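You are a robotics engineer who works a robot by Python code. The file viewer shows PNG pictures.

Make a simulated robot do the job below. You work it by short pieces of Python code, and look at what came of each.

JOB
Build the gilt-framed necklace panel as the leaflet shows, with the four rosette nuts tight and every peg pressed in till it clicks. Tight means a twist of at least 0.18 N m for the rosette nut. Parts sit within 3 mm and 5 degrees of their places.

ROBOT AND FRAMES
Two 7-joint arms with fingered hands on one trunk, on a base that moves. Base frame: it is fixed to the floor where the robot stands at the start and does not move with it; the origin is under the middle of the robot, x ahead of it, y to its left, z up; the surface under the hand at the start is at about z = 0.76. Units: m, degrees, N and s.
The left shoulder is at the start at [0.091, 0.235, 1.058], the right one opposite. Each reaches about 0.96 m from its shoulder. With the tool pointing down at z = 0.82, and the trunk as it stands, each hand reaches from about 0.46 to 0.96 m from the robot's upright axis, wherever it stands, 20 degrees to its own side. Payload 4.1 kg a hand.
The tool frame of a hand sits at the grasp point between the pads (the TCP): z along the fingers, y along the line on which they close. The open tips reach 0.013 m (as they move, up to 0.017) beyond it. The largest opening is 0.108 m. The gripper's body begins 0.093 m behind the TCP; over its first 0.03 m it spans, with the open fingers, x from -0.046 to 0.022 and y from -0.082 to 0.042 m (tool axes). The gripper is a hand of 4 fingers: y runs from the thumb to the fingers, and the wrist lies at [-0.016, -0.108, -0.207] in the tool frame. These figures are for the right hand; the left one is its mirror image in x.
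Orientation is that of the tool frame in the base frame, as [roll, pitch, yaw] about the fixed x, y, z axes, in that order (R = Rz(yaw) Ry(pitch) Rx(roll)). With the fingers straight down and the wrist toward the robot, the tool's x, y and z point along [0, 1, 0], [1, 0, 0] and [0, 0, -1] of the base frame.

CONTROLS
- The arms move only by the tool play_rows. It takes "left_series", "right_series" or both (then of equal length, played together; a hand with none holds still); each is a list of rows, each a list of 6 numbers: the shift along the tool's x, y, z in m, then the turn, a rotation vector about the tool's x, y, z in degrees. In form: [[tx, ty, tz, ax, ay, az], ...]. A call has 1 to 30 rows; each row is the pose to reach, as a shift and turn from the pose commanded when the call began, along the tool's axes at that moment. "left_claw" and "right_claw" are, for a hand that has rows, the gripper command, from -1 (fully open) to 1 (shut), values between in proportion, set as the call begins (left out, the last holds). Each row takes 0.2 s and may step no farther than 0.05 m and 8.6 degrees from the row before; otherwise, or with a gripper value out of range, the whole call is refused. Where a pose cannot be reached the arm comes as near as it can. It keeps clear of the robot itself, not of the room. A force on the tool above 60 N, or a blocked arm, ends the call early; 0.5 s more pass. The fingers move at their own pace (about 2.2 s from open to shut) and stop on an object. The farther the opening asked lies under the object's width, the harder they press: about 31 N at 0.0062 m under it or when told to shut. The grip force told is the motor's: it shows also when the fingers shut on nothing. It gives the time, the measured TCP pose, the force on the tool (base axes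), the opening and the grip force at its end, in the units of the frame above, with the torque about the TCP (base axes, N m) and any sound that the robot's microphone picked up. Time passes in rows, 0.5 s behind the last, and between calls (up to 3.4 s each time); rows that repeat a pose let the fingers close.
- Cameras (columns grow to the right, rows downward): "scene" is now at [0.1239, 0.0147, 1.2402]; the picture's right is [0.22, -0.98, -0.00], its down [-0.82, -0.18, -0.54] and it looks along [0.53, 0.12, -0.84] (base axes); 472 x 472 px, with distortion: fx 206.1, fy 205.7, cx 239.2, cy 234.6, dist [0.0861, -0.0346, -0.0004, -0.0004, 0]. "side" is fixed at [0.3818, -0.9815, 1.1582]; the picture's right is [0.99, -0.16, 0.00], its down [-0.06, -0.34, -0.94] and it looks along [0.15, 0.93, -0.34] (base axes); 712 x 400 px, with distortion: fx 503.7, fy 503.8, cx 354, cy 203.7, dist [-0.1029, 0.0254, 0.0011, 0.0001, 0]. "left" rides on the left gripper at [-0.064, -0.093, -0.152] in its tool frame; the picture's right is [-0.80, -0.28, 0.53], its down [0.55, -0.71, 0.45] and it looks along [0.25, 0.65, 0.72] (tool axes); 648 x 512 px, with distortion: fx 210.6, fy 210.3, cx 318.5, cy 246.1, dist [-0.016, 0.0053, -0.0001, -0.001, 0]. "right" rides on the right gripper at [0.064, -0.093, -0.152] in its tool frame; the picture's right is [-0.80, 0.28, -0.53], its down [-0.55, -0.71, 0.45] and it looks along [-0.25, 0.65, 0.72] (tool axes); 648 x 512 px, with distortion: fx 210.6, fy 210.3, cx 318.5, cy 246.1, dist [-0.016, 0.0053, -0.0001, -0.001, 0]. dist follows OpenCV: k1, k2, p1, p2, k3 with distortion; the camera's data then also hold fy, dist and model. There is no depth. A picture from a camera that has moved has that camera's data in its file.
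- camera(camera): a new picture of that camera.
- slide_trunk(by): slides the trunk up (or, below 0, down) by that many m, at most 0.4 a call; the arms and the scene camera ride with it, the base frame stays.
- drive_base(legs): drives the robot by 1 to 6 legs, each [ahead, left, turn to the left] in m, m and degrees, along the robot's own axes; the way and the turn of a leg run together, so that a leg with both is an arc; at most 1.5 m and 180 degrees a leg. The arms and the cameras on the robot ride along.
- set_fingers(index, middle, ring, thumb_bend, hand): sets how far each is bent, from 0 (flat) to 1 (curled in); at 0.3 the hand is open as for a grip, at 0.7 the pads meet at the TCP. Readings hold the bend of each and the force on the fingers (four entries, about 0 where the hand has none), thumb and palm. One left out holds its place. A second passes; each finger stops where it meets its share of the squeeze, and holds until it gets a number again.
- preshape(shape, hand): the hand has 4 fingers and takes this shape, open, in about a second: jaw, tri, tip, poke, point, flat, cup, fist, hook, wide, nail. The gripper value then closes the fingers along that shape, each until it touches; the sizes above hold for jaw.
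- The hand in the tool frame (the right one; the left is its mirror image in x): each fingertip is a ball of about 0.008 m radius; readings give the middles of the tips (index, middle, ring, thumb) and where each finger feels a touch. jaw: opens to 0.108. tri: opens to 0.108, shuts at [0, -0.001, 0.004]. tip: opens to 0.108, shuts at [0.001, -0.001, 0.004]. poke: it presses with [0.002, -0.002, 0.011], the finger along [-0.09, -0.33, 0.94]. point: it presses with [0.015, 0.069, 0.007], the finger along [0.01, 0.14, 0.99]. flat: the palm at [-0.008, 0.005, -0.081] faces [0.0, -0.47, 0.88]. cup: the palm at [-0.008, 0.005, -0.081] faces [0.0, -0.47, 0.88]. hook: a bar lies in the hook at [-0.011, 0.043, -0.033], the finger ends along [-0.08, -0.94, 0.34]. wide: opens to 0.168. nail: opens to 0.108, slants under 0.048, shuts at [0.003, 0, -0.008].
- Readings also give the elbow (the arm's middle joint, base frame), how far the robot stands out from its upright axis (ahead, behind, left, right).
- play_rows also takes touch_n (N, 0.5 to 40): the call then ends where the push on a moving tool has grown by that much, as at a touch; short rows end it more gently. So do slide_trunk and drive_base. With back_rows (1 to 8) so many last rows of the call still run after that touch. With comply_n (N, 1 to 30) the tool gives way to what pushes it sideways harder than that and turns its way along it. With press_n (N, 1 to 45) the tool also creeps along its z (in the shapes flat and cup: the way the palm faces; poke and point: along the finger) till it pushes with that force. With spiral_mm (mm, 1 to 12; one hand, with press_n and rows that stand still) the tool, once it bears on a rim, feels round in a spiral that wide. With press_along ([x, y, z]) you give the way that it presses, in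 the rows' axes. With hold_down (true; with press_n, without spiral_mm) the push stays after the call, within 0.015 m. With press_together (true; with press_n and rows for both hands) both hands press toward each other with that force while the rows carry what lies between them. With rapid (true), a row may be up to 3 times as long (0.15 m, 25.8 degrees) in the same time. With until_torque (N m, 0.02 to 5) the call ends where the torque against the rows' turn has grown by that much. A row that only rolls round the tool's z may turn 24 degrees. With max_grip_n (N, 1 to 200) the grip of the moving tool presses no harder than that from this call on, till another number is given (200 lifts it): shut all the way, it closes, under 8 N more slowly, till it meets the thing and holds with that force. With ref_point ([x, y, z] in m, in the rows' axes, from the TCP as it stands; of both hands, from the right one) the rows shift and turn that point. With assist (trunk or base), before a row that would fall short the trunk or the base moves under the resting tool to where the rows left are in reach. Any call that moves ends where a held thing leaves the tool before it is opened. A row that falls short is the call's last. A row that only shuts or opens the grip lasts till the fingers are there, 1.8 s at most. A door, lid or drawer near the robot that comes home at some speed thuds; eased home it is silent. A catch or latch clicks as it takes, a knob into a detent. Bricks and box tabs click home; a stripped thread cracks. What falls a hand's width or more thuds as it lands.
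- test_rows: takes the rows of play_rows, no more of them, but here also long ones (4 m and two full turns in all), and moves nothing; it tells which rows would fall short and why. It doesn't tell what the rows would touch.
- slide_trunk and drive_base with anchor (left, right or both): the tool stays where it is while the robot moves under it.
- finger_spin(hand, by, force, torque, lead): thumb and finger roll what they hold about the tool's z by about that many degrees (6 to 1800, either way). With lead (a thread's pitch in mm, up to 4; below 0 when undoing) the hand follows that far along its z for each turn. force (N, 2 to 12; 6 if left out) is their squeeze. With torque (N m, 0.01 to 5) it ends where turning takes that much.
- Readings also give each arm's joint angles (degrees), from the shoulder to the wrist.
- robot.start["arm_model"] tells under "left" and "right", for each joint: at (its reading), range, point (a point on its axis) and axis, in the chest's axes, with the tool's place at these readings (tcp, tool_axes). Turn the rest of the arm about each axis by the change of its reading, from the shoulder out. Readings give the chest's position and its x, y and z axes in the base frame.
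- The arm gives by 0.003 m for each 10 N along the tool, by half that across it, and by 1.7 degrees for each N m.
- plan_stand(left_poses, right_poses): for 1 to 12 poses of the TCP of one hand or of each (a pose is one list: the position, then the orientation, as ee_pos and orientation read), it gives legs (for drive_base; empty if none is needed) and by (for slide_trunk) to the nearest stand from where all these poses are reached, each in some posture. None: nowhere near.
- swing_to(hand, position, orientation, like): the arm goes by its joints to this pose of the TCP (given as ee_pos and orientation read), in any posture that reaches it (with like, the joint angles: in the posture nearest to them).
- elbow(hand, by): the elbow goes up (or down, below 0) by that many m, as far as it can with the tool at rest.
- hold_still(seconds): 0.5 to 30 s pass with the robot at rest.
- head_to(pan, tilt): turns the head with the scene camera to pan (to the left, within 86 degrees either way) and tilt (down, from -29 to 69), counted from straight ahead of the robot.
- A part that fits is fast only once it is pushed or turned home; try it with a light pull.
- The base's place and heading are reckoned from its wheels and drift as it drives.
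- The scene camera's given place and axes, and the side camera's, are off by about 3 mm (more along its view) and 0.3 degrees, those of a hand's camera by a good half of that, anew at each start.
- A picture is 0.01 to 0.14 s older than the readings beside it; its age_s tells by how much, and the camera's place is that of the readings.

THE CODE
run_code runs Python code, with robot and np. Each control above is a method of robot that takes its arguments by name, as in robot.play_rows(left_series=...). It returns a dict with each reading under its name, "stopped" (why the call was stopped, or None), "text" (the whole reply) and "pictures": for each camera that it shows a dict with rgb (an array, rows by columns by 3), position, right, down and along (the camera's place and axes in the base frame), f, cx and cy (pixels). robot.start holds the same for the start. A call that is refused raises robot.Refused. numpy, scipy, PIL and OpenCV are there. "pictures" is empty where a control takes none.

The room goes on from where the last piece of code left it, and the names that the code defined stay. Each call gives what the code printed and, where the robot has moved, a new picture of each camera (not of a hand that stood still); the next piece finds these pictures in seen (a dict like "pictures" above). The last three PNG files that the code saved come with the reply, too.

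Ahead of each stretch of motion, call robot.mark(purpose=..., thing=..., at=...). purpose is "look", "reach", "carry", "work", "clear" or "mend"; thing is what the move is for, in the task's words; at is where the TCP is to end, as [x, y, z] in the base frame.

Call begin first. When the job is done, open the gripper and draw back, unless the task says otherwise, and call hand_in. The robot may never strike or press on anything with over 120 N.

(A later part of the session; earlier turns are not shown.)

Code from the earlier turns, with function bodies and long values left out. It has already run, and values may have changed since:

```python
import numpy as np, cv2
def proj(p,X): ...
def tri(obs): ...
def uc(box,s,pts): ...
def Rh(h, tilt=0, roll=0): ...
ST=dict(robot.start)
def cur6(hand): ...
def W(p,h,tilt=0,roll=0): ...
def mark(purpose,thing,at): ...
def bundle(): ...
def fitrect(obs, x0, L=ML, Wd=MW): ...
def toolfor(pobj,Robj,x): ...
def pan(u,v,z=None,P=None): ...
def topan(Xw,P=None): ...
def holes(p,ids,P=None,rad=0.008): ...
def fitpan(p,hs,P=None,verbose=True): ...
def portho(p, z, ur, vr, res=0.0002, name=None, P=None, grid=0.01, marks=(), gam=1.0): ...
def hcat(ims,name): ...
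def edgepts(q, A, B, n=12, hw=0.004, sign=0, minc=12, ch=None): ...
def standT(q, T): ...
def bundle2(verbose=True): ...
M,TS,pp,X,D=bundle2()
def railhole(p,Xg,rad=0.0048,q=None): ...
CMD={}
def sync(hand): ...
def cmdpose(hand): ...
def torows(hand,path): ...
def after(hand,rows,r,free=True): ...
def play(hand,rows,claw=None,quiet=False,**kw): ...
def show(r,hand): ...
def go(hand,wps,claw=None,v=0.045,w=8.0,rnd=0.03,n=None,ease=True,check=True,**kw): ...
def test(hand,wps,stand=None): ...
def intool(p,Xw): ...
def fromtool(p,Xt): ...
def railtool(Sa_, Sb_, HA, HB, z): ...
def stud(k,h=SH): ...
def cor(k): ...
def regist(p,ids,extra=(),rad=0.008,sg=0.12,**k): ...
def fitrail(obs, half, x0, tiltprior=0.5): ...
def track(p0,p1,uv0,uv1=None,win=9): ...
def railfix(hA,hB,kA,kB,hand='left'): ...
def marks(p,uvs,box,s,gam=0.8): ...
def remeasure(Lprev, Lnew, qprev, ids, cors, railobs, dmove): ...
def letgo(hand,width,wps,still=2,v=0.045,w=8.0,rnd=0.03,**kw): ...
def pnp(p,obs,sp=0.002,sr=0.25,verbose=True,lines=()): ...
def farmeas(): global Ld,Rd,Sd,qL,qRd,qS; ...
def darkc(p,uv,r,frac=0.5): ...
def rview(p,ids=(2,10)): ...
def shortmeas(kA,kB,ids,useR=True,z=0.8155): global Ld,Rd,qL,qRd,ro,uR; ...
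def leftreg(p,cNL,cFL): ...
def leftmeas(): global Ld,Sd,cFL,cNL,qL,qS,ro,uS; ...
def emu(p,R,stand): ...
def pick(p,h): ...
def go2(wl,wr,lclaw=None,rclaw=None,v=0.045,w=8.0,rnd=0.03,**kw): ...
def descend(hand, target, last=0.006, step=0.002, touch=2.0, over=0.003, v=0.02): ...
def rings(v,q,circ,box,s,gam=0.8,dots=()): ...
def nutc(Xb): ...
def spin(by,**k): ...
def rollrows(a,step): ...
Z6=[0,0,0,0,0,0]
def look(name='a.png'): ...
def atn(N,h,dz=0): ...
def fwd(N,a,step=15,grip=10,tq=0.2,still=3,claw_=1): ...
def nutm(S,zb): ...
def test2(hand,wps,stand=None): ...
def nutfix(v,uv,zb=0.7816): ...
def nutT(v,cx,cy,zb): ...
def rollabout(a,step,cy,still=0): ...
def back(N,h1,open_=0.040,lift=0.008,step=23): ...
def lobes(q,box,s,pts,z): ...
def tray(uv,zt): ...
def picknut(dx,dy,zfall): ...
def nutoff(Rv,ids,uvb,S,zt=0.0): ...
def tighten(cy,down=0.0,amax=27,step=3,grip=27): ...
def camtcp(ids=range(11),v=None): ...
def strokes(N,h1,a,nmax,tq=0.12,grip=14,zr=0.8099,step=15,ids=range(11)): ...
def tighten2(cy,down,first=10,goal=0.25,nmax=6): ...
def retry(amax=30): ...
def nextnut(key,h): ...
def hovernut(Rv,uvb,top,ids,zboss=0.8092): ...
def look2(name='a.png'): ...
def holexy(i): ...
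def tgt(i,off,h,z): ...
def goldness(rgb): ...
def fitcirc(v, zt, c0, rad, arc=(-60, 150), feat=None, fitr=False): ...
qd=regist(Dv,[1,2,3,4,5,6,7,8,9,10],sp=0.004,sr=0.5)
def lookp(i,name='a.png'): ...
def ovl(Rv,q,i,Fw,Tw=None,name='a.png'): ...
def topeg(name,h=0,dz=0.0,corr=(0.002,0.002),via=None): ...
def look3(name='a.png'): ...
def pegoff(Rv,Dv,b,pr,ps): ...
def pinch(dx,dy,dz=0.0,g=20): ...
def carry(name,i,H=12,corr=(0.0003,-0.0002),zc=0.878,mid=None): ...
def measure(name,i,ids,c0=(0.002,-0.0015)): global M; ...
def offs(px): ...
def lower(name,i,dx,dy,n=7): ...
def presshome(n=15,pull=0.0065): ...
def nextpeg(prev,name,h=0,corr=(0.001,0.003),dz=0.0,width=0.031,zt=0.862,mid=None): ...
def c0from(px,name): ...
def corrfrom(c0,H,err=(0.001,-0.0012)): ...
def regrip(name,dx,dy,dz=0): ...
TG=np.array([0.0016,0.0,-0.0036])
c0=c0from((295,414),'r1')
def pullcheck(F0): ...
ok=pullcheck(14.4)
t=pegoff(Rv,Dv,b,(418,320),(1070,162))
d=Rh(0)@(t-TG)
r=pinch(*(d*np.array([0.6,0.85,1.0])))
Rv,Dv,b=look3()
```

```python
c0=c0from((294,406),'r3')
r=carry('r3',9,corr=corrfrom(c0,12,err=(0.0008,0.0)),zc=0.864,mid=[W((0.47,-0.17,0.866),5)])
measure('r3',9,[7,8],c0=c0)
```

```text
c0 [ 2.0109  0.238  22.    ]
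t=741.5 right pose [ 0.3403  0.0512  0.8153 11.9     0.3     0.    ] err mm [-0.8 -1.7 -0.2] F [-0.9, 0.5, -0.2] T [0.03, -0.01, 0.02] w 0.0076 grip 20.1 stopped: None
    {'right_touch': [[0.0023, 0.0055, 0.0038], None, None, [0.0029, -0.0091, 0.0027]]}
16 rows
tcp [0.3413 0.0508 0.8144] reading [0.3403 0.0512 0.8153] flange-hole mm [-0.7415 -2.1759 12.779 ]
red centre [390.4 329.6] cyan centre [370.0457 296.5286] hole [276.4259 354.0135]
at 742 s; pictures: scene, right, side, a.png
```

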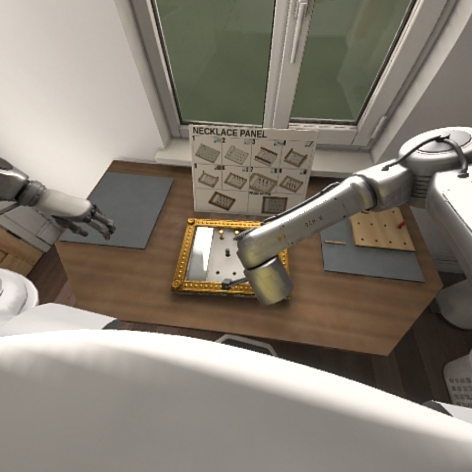

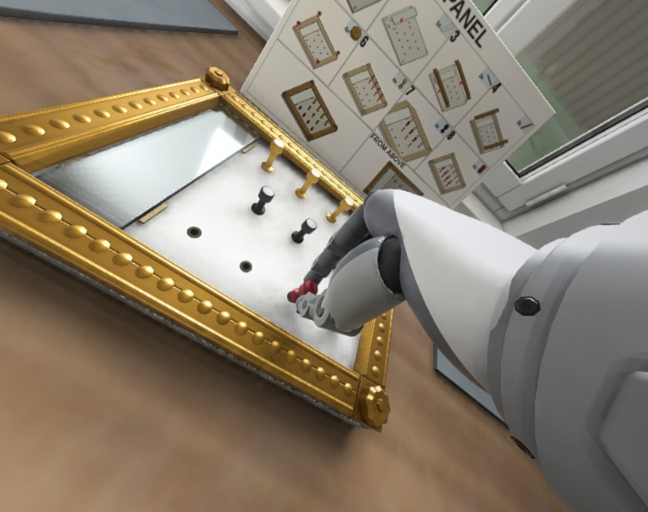

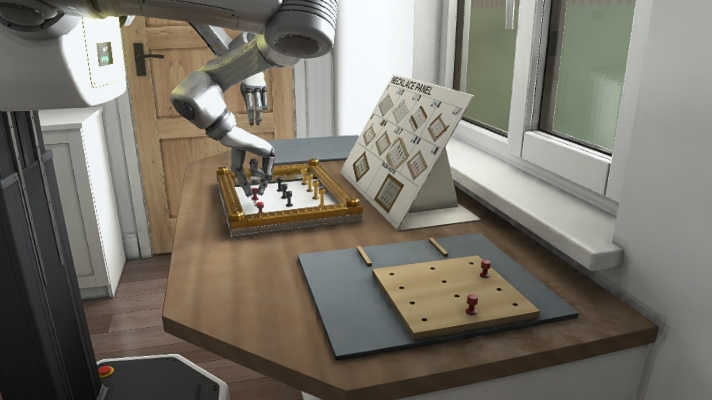

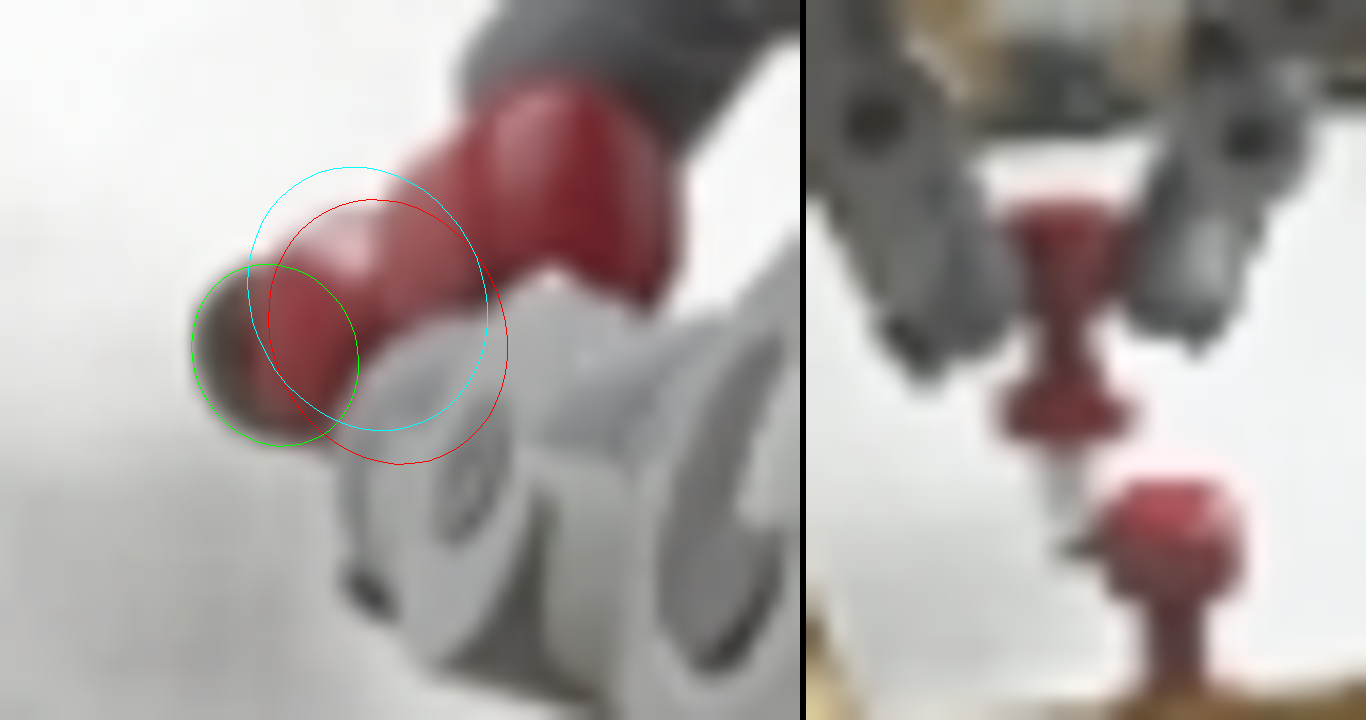

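```python
o=offs((368,342))
bb=M['b']
for z in (0,0.004,0.013,0.015): print(z,(proj(qd,holexy(9)+[0,0,z])+0.5-bb[:2])*20+[806,0])
print(tri([(M['q'],uc((275,275),16,(368,342))),(qd,uc(bb[:2],20,(1065-806,413)))])[0]-holexy(9))
print(ST['right_fingertips'])
```

```text
flange-hole mm [-2.3552 -1.4857 12.779 ]
0 [1105.574   548.3225]
0.004 [1103.0662  513.7714]
0.013 [1097.4181  435.7145]
0.015 [1096.1619  418.3089]
[-0.0036 -0.0008  0.0159]
[[0.002, 0.0099, 0.0035], [-0.009, -0.0028, -0.0622], [-0.027, -0.0034, -0.0717], [0.0003, -0.0136, 0.003]]
at 742 s; pictures: none, as the robot has not moved
```

```python
r=lower('r3',9,0.0028,0.0012,n=8)
measure('r3',9,[7,8],c0=tray(uc((275,275),16,(368,338)),0.022)[:2])
```

```text
t=743.4 right pose [ 0.3447  0.0532  0.8087 11.9003  0.3     0.1   ] err mm [0. 0. 0.] F [0.2, 0.1, 0.5] T [-0.02, -0.01, -0.02] w 0.0076 grip 20.1 stopped: stopped in row 7 (right hand): the force on the tool changed by as much as was asked; the commanded pose now lies on the row's line, as far along as the tool got
    {'right_touch': [[0.0028, 0.0054, 0.0044], None, None, [0.0022, -0.0096, 0.0024]]}
tcp [0.3446 0.0529 0.8069] reading [0.3447 0.0532 0.8087] flange-hole mm [1.1243 0.8232 5.3238]
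red centre [368. 338.] cyan centre [368.4472 361.1637] hole [328.173  384.8936]
at 743 s; pictures: scene, right, side, a.png
```

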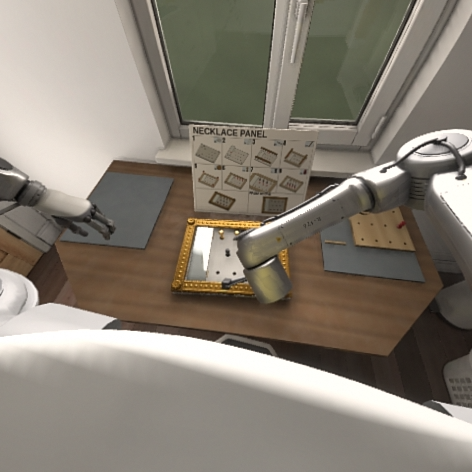

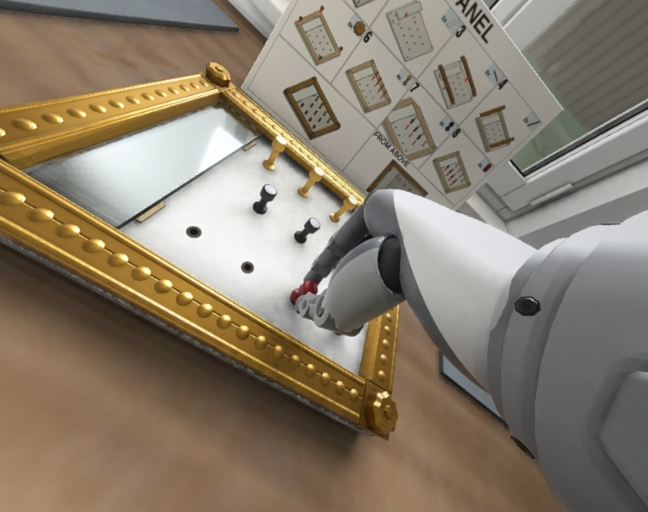

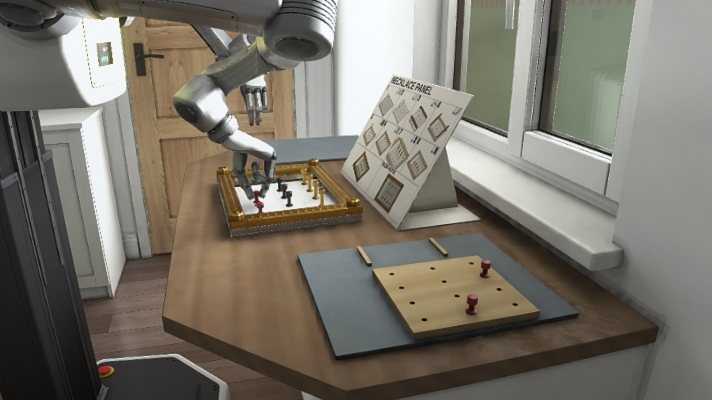

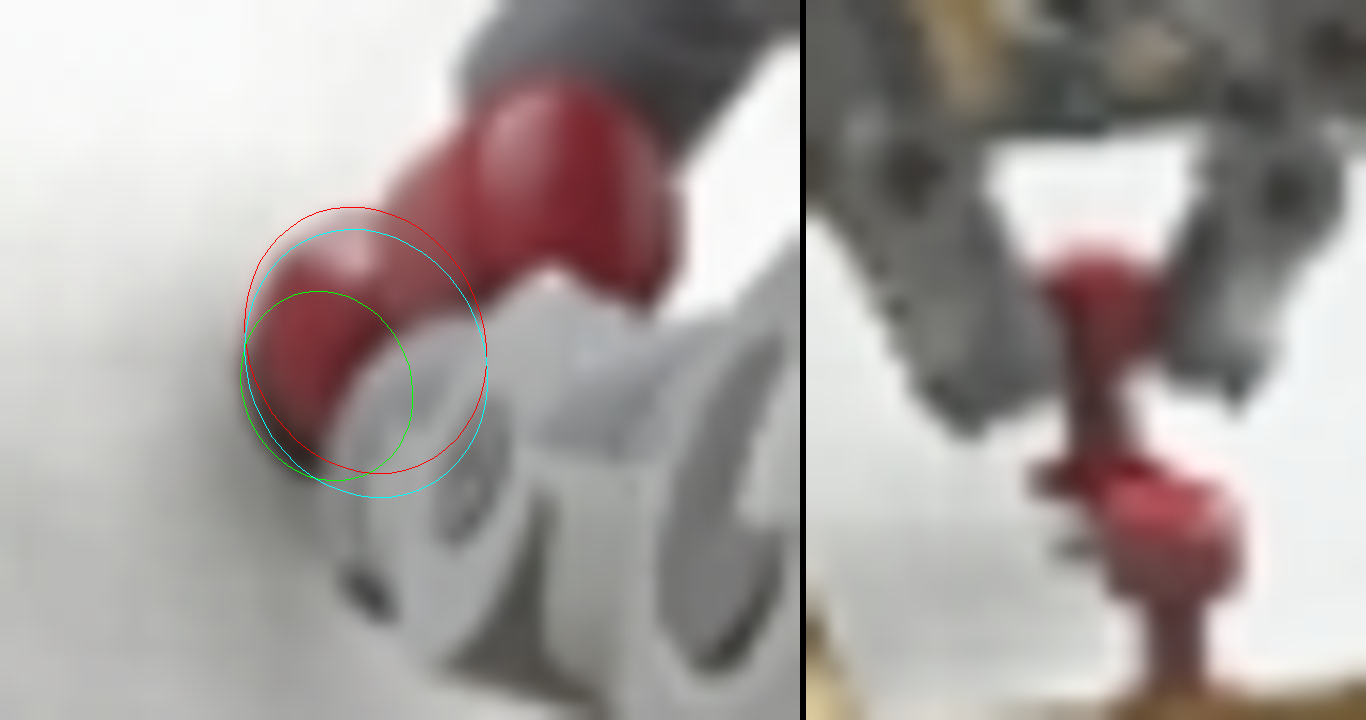

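```python
def presshome(n=15,rows=8):
    r=play('right',[Z6]*rows,press_n=n)
    heard=r.get('heard'); print('heard:',heard,'z',cur6('right')[2])
    if not heard or 'snap' not in str(heard): return False
    F0=0.5*(r['right_mean force'][2]+r['right_contact_force'][2])+0.5
    return pullcheck(max(F0,r['right_contact_force'][2]))
ok=presshome(); print(ok)
if ok:
    r=nextpeg('r3','r0',corr=(0.0,0.0035),dz=-0.001,width=0.028,mid=[W((0.46,-0.12,0.85),8),W((0.56,-0.22,0.85),4)],zt=0.848)
    Rv,Dv,b=look3()
else: measure('r3',9,[7,8],c0=c0)
```

```text
t=745.5 right pose [ 0.3455  0.0529  0.8003 11.8003  0.2     0.2   ] err mm [0. 0. 0.] F [0.4, -1.0, 9.4] T [0.01, 0.02, 0.04] w 0.0081 grip 19.8 stopped: None
    {'right_mean force': [0.45, -0.55, 9.04], 'right_touch': [[0.0029, 0.0056, 0.0036], None, None, [0.0012, -0.0097, 0.0024]], 'heard': 'snap'}
heard: snap z 0.8003
t=746.8 right pose [ 0.3433  0.0535  0.8011 11.8002  0.2     0.1   ] err mm [-2.2  0.6 -5.6] F [0.9, -0.6, -3.4] T [0.0, -0.03, 0.04] w 0.0083 grip 19.7 stopped: None
    {'right_mean force': [0.81, 0.21, -2.98], 'right_touch': [[0.0017, 0.0051, 0.004], None, None, [0.0023, -0.0088, 0.0027]]}
pull -2.98 dz 0.0008000000000000229
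True
t=749.1 right pose [ 0.3441  0.0533  0.8357 11.9995  0.2    -0.3   ] err mm [ 1.  -0.7  1.2] F [-0.4, -0.6, 0.5] T [-0.02, -0.01, -0.01] w 0.03 grip 0.1 stopped: None
t=752.2 right pose [ 0.7014 -0.3343  0.8044  0.0993  0.2    -0.4   ] err mm [ 3.8 -3.1  3.4] F [-0.1, -0.8, 0.2] T [0.03, -0.01, 0.02] w 0.0296 grip 0.0 stopped: None
side box (461, 246, 511, 302) cross [432.0735 326.6611]
at 752 s; pictures: scene, right, side, a.png
```

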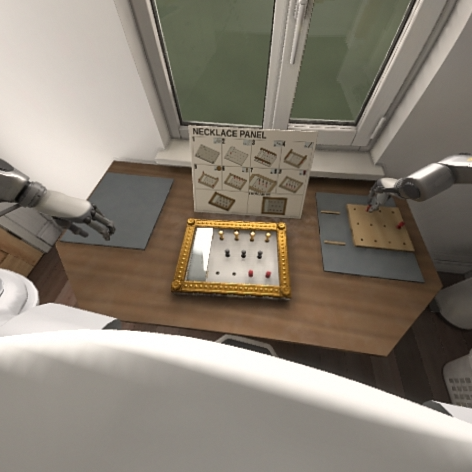

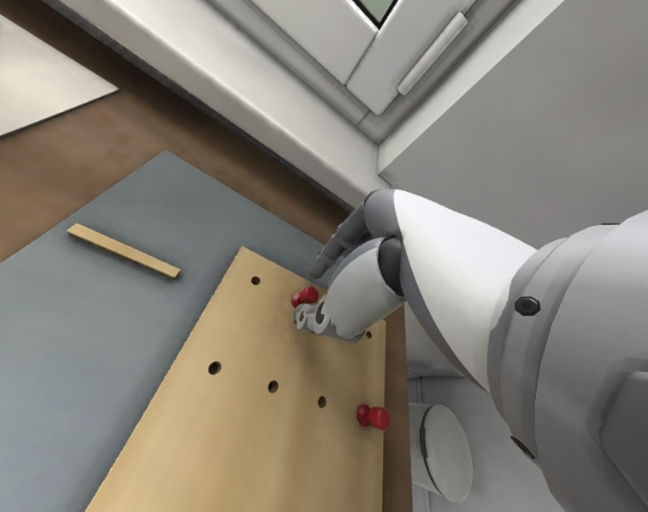

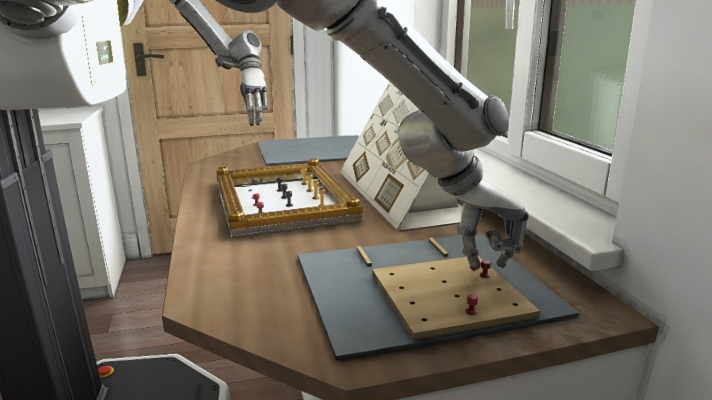

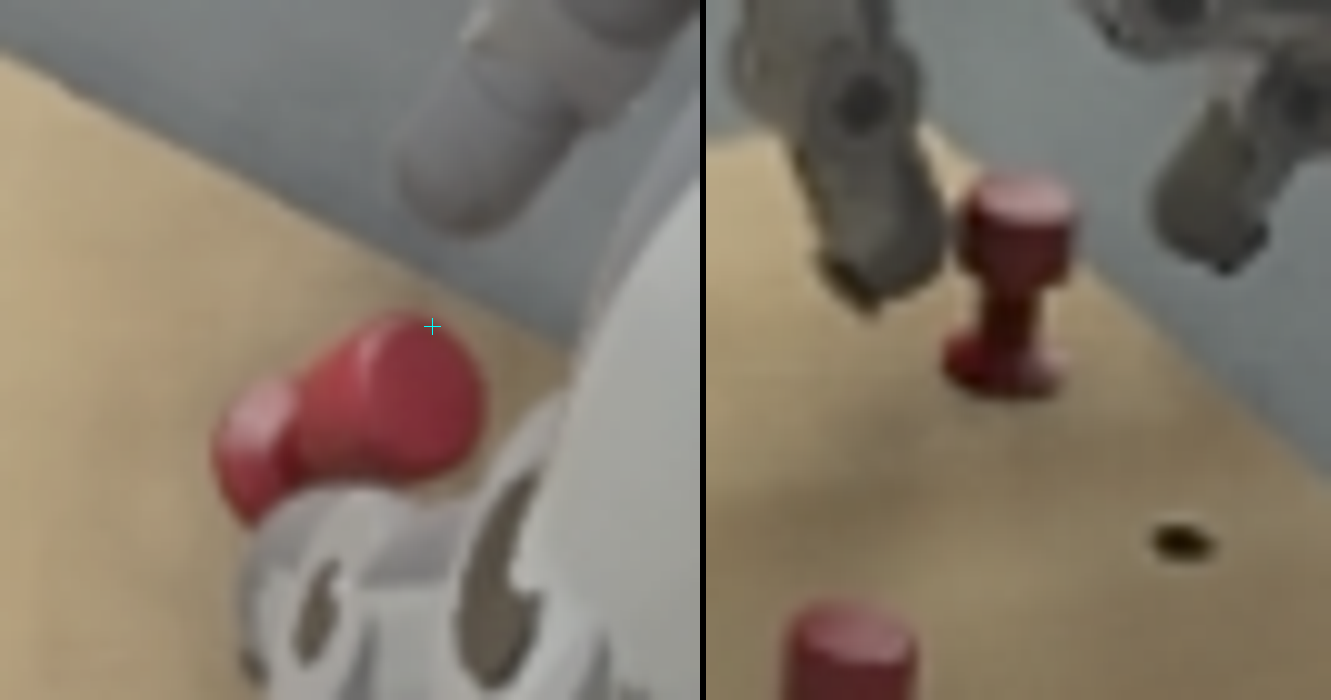

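```python
t=pegoff(Rv,Dv,b,(420,392),(1020,200))
d=Rh(0)@(t-TG); print(d*1e3)
assert np.abs(d).max()<0.006
r=pinch(*(d*np.array([0.8,0.6,1.0])))
Rv,Dv,b=look3()
```

```text
tri [ 0.6971 -0.3328  0.8062] [array([ 0.61, -0.79]), array([-0.48,  0.27])] tool [ 0.0027 -4.3122 -2.3018]
   [ 1.6086 -7.0994 -5.5   ]
   [ 1.1966 -6.5291 -4.5   ]
   [ 0.7847 -5.9587 -3.5   ]
[-4.3122 -1.5973 -1.2982]
t=752.7 right pose [ 0.6979 -0.3332  0.8014  0.0997  0.1    -0.4   ] err mm [ 3.7 -1.   1.7] F [0.3, 0.0, 0.0] T [0.0, 0.0, 0.03] w 0.0296 grip 0.0 stopped: None
t=754.0 right pose [ 0.6977 -0.3334  0.8009  0.0997  0.1    -0.3   ] err mm [ 3.5 -1.2  1.2] F [-0.3, -0.3, 0.2] T [-0.01, 0.01, 0.02] w 0.011 grip 20.2 stopped: None
    {'right_mean force': [0.0, -0.01, 0.06], 'right_touch': [[0.0007, 0.0071, 0.0045], None, None, [-0.0004, -0.0085, 0.0033]]}
[[0.0018, 0.012, 0.004], [-0.0091, -0.0041, -0.0535], [-0.0275, -0.0079, -0.0621], [0.0002, -0.014, 0.003]]
side box (459, 248, 509, 304) cross [432.0735 326.6611]
at 754 s; pictures: scene, right, side, a.png
```

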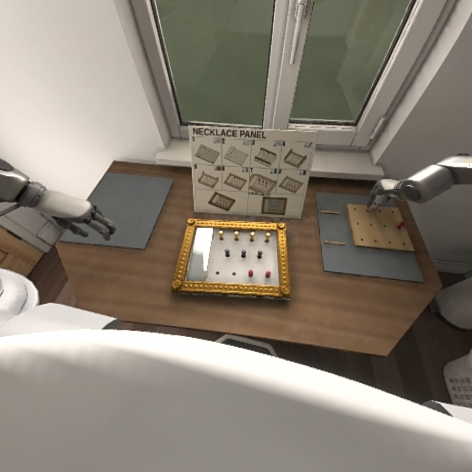

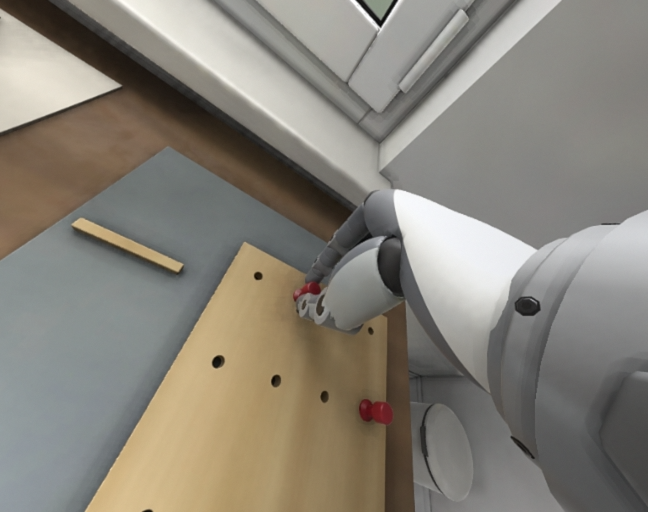

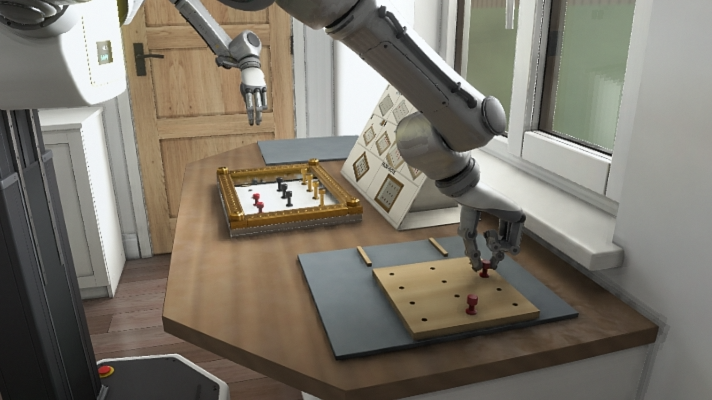

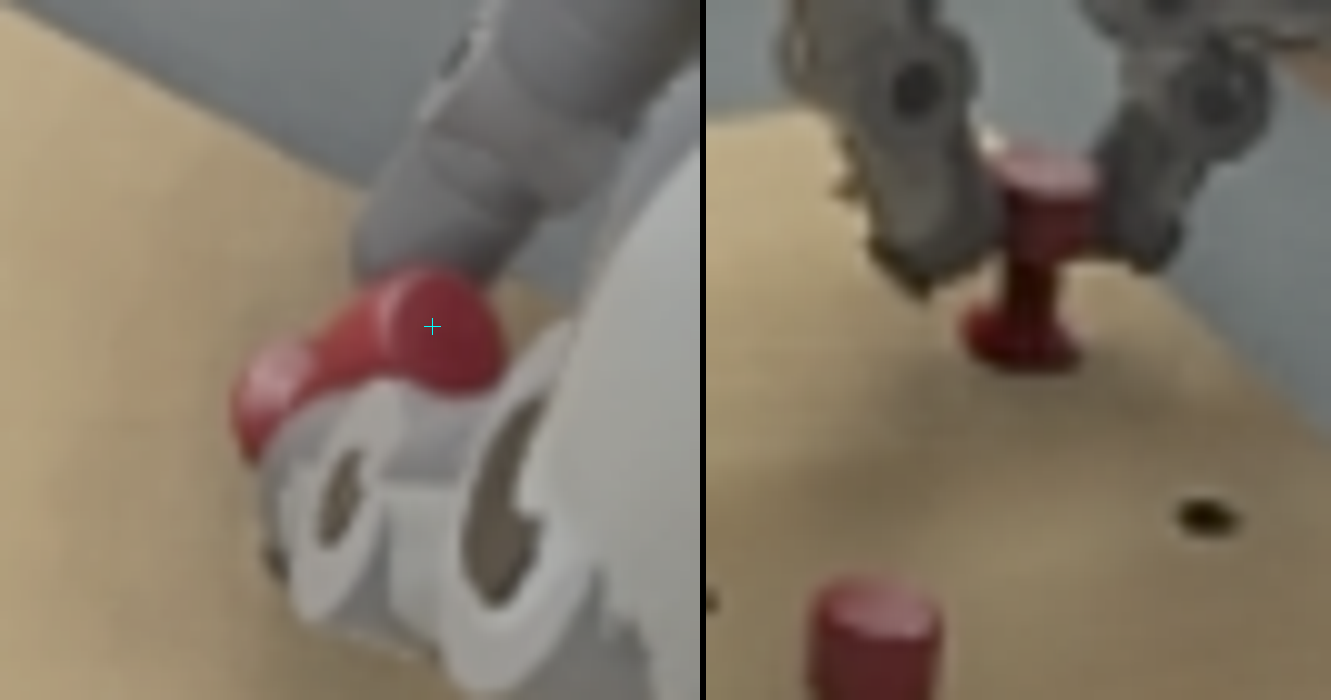

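```python
c0=c0from((305,415),'r0')
r=carry('r0',8,corr=corrfrom(c0,12,err=(0.0008,-0.0005)),zc=0.864,mid=[W((0.56,-0.22,0.866),4),W((0.46,-0.10,0.866),8)])
measure('r0',8,[7],c0=c0)
def sidepx(i):
    bb=M['b']
    for z in (0,0.007,0.014): print(z,(proj(qd,holexy(i)+[0,0,z])+0.5-bb[:2])*20+[806,0])
sidepx(8)
```

```text
c0 [ 0.6402  0.0183 22.    ]
t=757.9 right pose [ 0.3329  0.1061  0.8119 12.2992  0.3    -0.3   ] err mm [ 0.2 -2.1 -3.6] F [0.1, 0.7, -0.8] T [-0.01, 0.03, 0.03] w 0.0082 grip 9.2 stopped: None
    {'right_touch': [[-0.0006, 0.0067, 0.0032], None, None, [-0.0012, -0.0075, 0.003]]}
17 rows
tcp [0.3329 0.1069 0.8114] reading [0.3329 0.1061 0.8119] flange-hole mm [-0.6746 -0.8184  9.8444]
red centre [408. 344.] cyan centre [403.8042 326.6623] hole [329.6753 370.2264]
0 [1094.7224  531.2185]
0.007 [1090.4085  472.9463]
0.014 [1086.0908  414.4327]
at 758 s; pictures: scene, right, side, a.png
```

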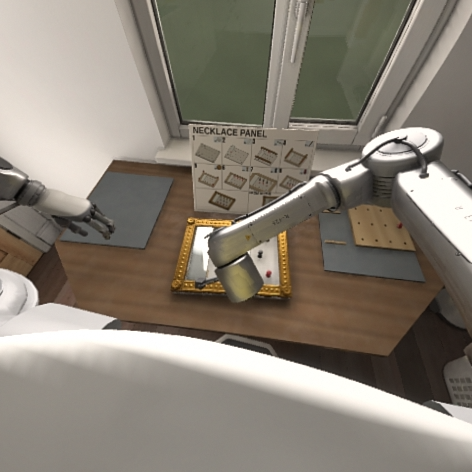

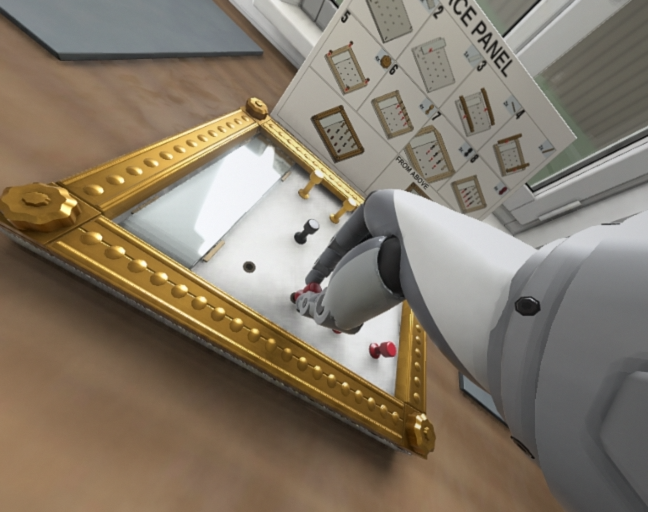

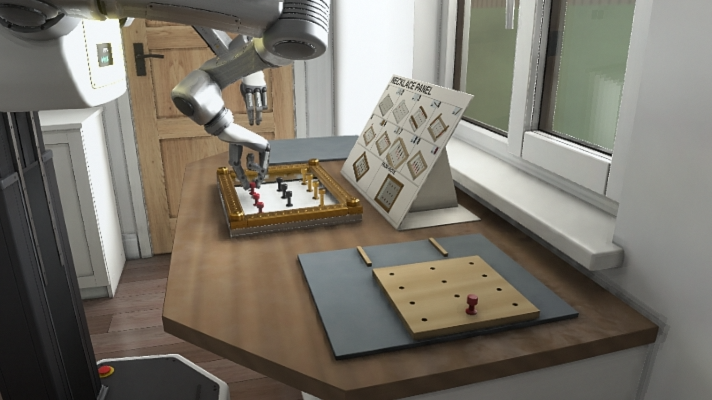

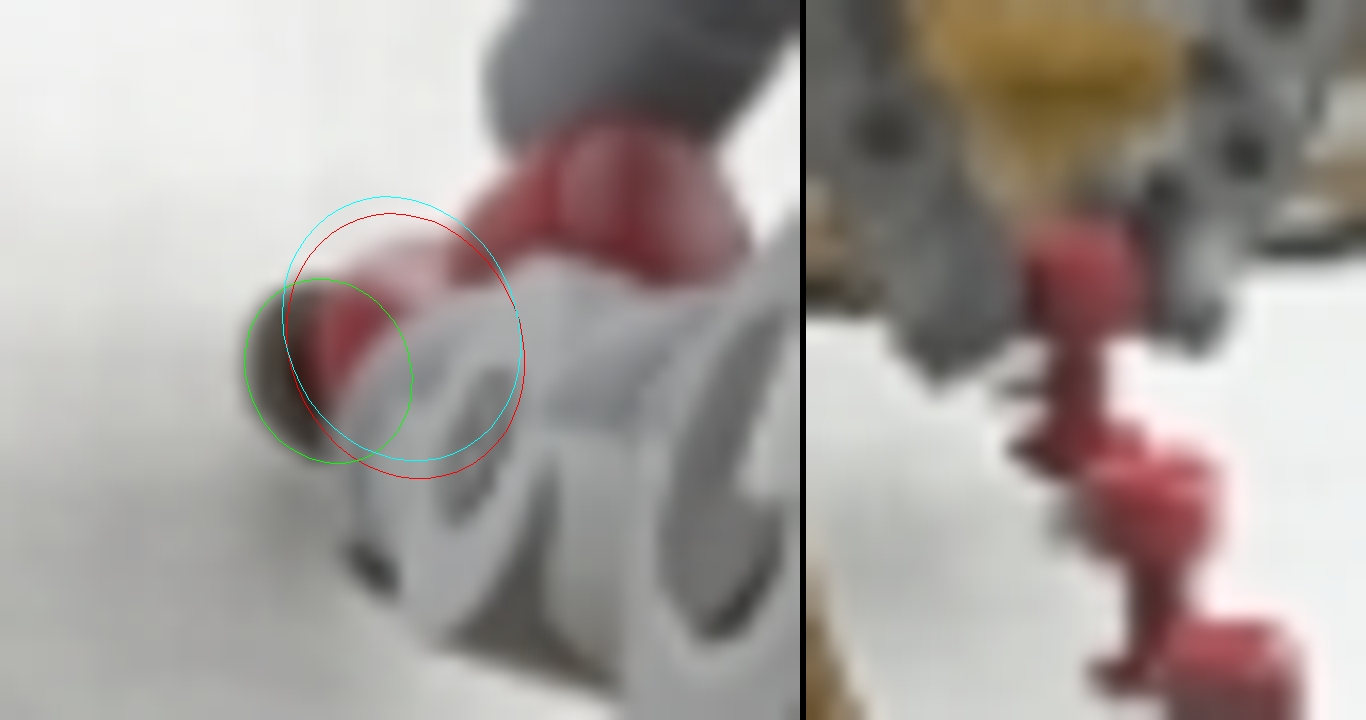

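```python
o=offs((435,371))
mark('work','red peg',[0.333,0.109,0.803])
c=CMD['right'].copy(); dx,dy=0.0009,0.003
rows=[c+[dx,dy,z,0,0,0] for z in (0.0015,0.001,-0.0005,-0.002,-0.004,-0.006,-0.008,-0.010)]
r=play('right',torows('right',rows),touch_n=3)
measure('r0',8,[7],c0=tray(uc((275,275),16,(435,367)),0.022)[:2]); sidepx(8)
```

```text
flange-hole mm [-0.7973 -3.1215  9.8444]
t=760.0 right pose [ 0.3345  0.1096  0.8097 12.2995  0.2    -0.3   ] err mm [0. 0. 0.] F [-0.8, 0.0, -0.2] T [0.02, -0.01, -0.05] w 0.0082 grip 12.8 stopped: stopped in row 8 (right hand): the force on the tool changed by as much as was asked; the commanded pose now lies on the row's line, as far along as the tool got
    {'right_touch': [[-0.0006, 0.0061, 0.0034], None, None, [-0.0011, -0.0069, 0.0034]]}
tcp [0.3348 0.1094 0.8092] reading [0.3345 0.1096 0.8097] flange-hole mm [ 1.3408 -0.5102  7.636 ]
red centre [435. 367.] cyan centre [417.383  377.9842] hole [358.699  410.8975]
0 [1094.7224  531.2185]
0.007 [1090.4085  472.9463]
0.014 [1086.0908  414.4327]
at 760 s; pictures: scene, side, a.png
```

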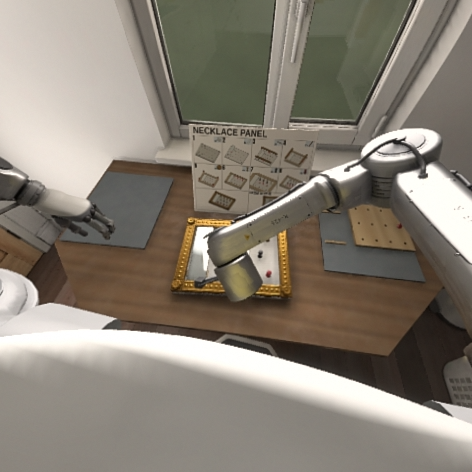

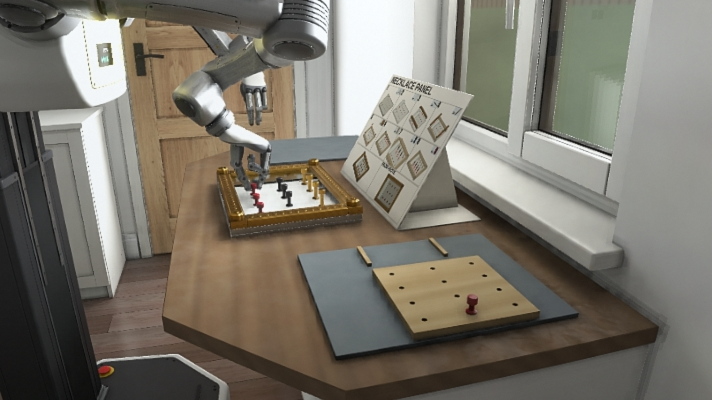

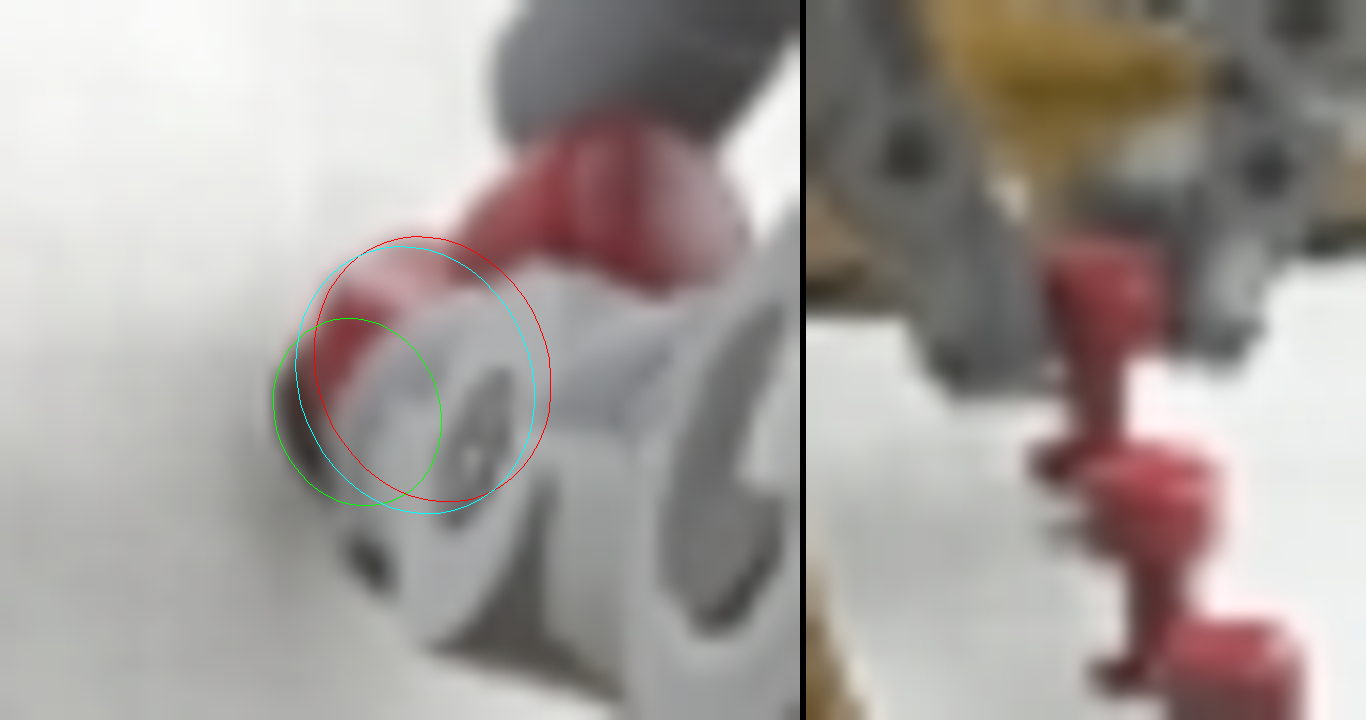

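```python
ok=presshome(); print(ok)
measure('r0',8,[7],c0=tray(uc((275,275),16,(425,365)),0.022)[:2]); sidepx(8)
```

```text
t=761.9 right pose [ 0.3352  0.1104  0.8013 12.2997  0.2    -0.2   ] err mm [0. 0. 0.] F [-0.8, 1.2, 11.3] T [-0.03, -0.01, -0.02] w 0.0082 grip 19.6 stopped: None
    {'right_mean force': [-0.41, 0.7, 8.51], 'right_touch': [[-0.0002, 0.007, 0.0037], None, None, [-0.0012, -0.0061, 0.0031]], 'heard': 'snap'}
heard: snap z 0.8013
t=763.0 right pose [ 0.3345  0.1096  0.8032 12.2997  0.2    -0.2   ] err mm [-0.7 -0.8 -5.2] F [-0.5, 0.4, -5.2] T [0.06, -0.01, 0.02] w 0.0072 grip 20.2 stopped: None
    {'right_mean force': [-1.17, 0.91, -4.59], 'right_touch': [[0.0007, 0.0073, 0.0036], None, None, [-0.001, -0.0066, 0.0029]]}
pull -4.59 dz 0.0019000000000000128
True
tcp [0.3341 0.1096 0.8027] reading [0.3345 0.1096 0.8032] flange-hole mm [0.1824 0.2605 1.1145]
red centre [425. 365.] cyan centre [426.6286 370.1427] hole [417.8872 375.0594]
0 [1094.7224  531.2185]
0.007 [1090.4085  472.9463]
0.014 [1086.0908  414.4327]
at 763 s; pictures: scene, right, side, a.png
```

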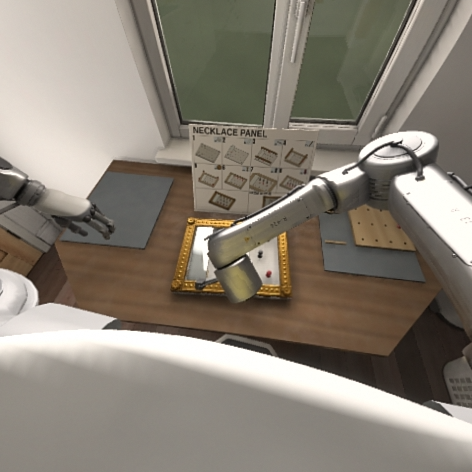

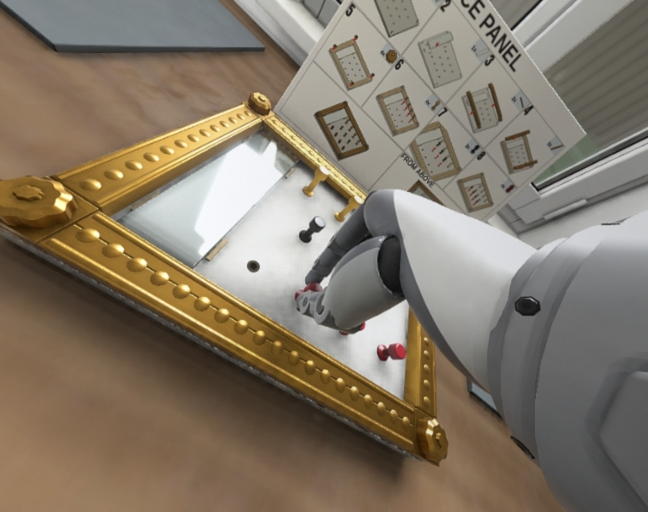

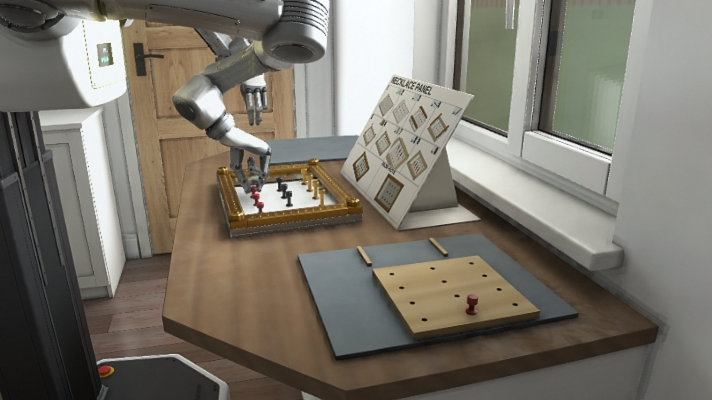

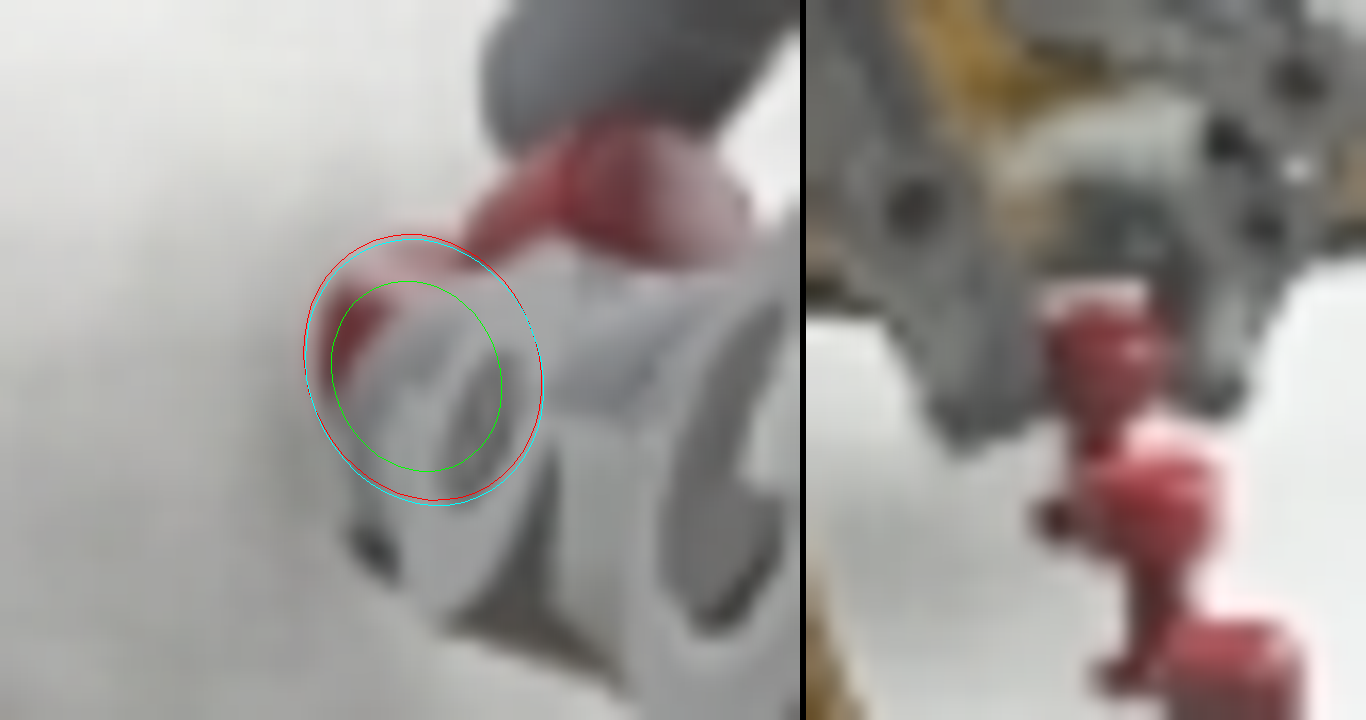

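```python
r=nextpeg('r0','r2',corr=(-0.001,0.004),dz=-0.001,width=0.029,mid=[W((0.47,-0.15,0.85),7)],zt=0.848)
Rv,Dv,b=look3()
```

```text
t=766.2 right pose [ 0.3346  0.1087  0.8358 12.2997  0.2    -0.2   ] err mm [ 0.1 -0.9 -0.4] F [0.5, -0.1, 0.3] T [0.0, -0.04, 0.0] w 0.0308 grip 0.1 stopped: None
t=770.5 right pose [ 0.6336 -0.431   0.802  -0.2001  0.1    -0.1   ] err mm [-1.7 -2.9  1. ] F [-1.9, 0.8, -0.5] T [-0.01, -0.01, -0.01] w 0.0308 grip 0.0 stopped: None
side box (443, 285, 493, 341) cross [432.0735 326.6611]
at 770 s; pictures: scene, right, side, a.png
```

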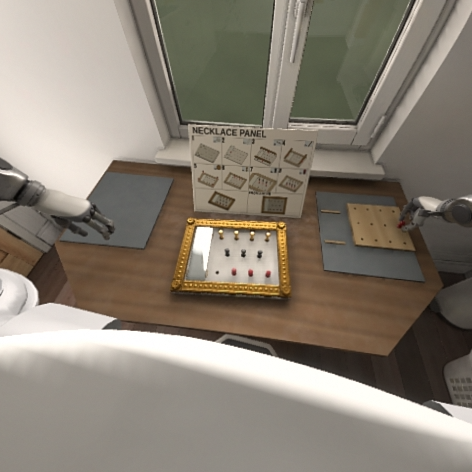

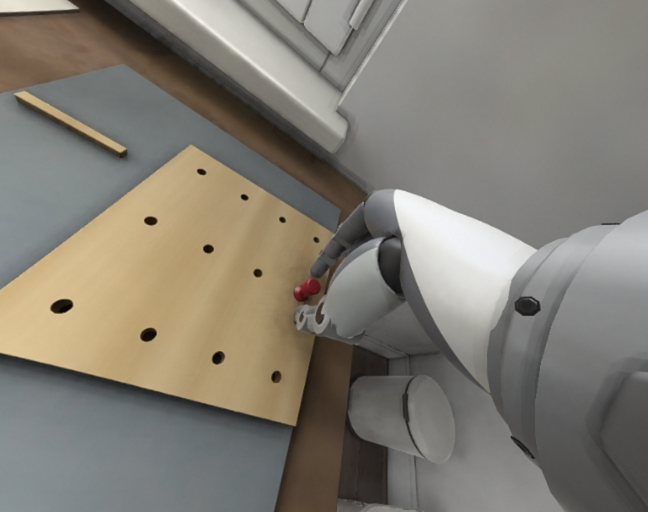

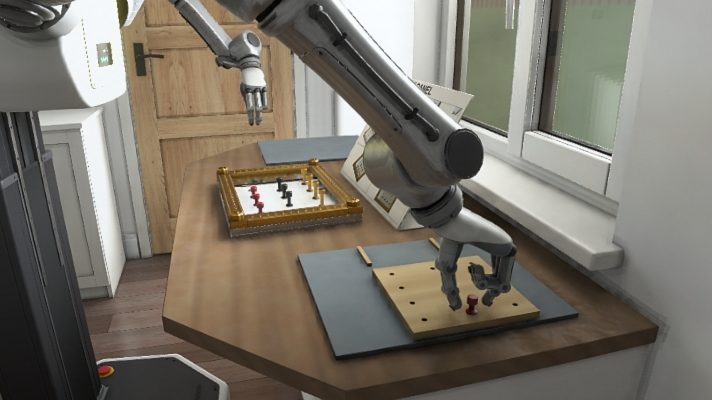

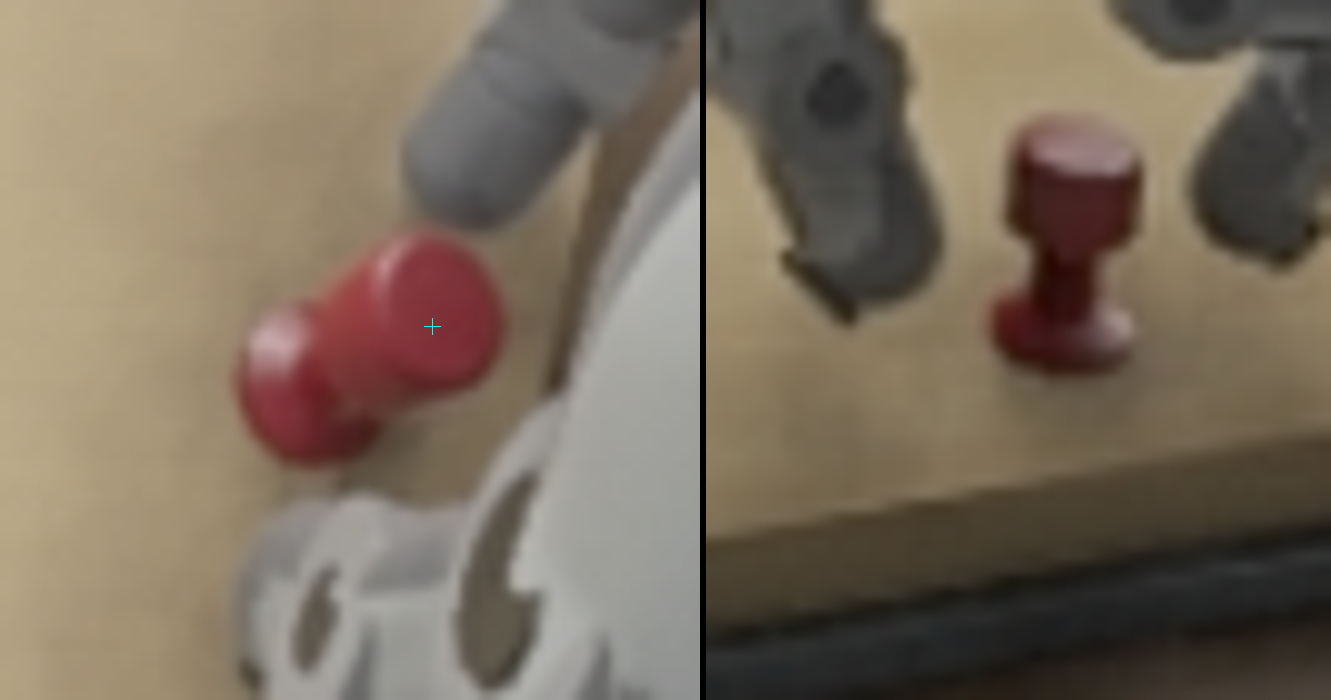

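```python
t=pegoff(Rv,Dv,b,(437,308),(1076,148))
d=Rh(0)@(t-np.array([0.0017,0.0003,-0.0036])); print(d*1e3)
assert np.abs(d).max()<0.006
r=pinch(*(d*np.array([0.8,0.8,1.0])))
Rv,Dv,b=look3()
```

```text
tri [ 0.6364 -0.4295  0.8069] [array([ 0.35, -0.52]), array([-0.34,  0.21])] tool [ 2.5971  1.4055 -5.4198]
   [ 2.7685  0.7227 -5.5   ]
   [ 2.3645  1.3459 -4.5   ]
   [ 1.9604  1.9692 -3.5   ]
[1.1055 0.8971 1.8198]
t=771.0 right pose [ 0.6347 -0.4295  0.8026 -0.2     0.     -0.2   ] err mm [-1.5 -2.1 -0.2] F [-0.4, 0.1, -0.4] T [-0.02, -0.01, 0.03] w 0.0308 grip 0.0 stopped: None
t=772.7 right pose [ 0.6345 -0.4295  0.8022 -0.2002  0.1    -0.2   ] err mm [-1.7 -2.1 -0.6] F [0.3, 0.1, -1.1] T [0.02, 0.01, 0.0] w 0.0116 grip 8.9 stopped: None
    {'right_mean force': [0.14, 0.16, 0.21], 'right_touch': [[-0.0013, 0.0072, 0.0044], None, None, [-0.0007, -0.0071, 0.0025]]}
[[0.0011, 0.0114, 0.005], [-0.0105, -0.004, -0.0558], [-0.0268, -0.0073, -0.0647], [0.0003, -0.0124, 0.0021]]
side box (443, 284, 493, 340) cross [432.0735 326.6611]
at 773 s; pictures: scene, right, side, a.png
```

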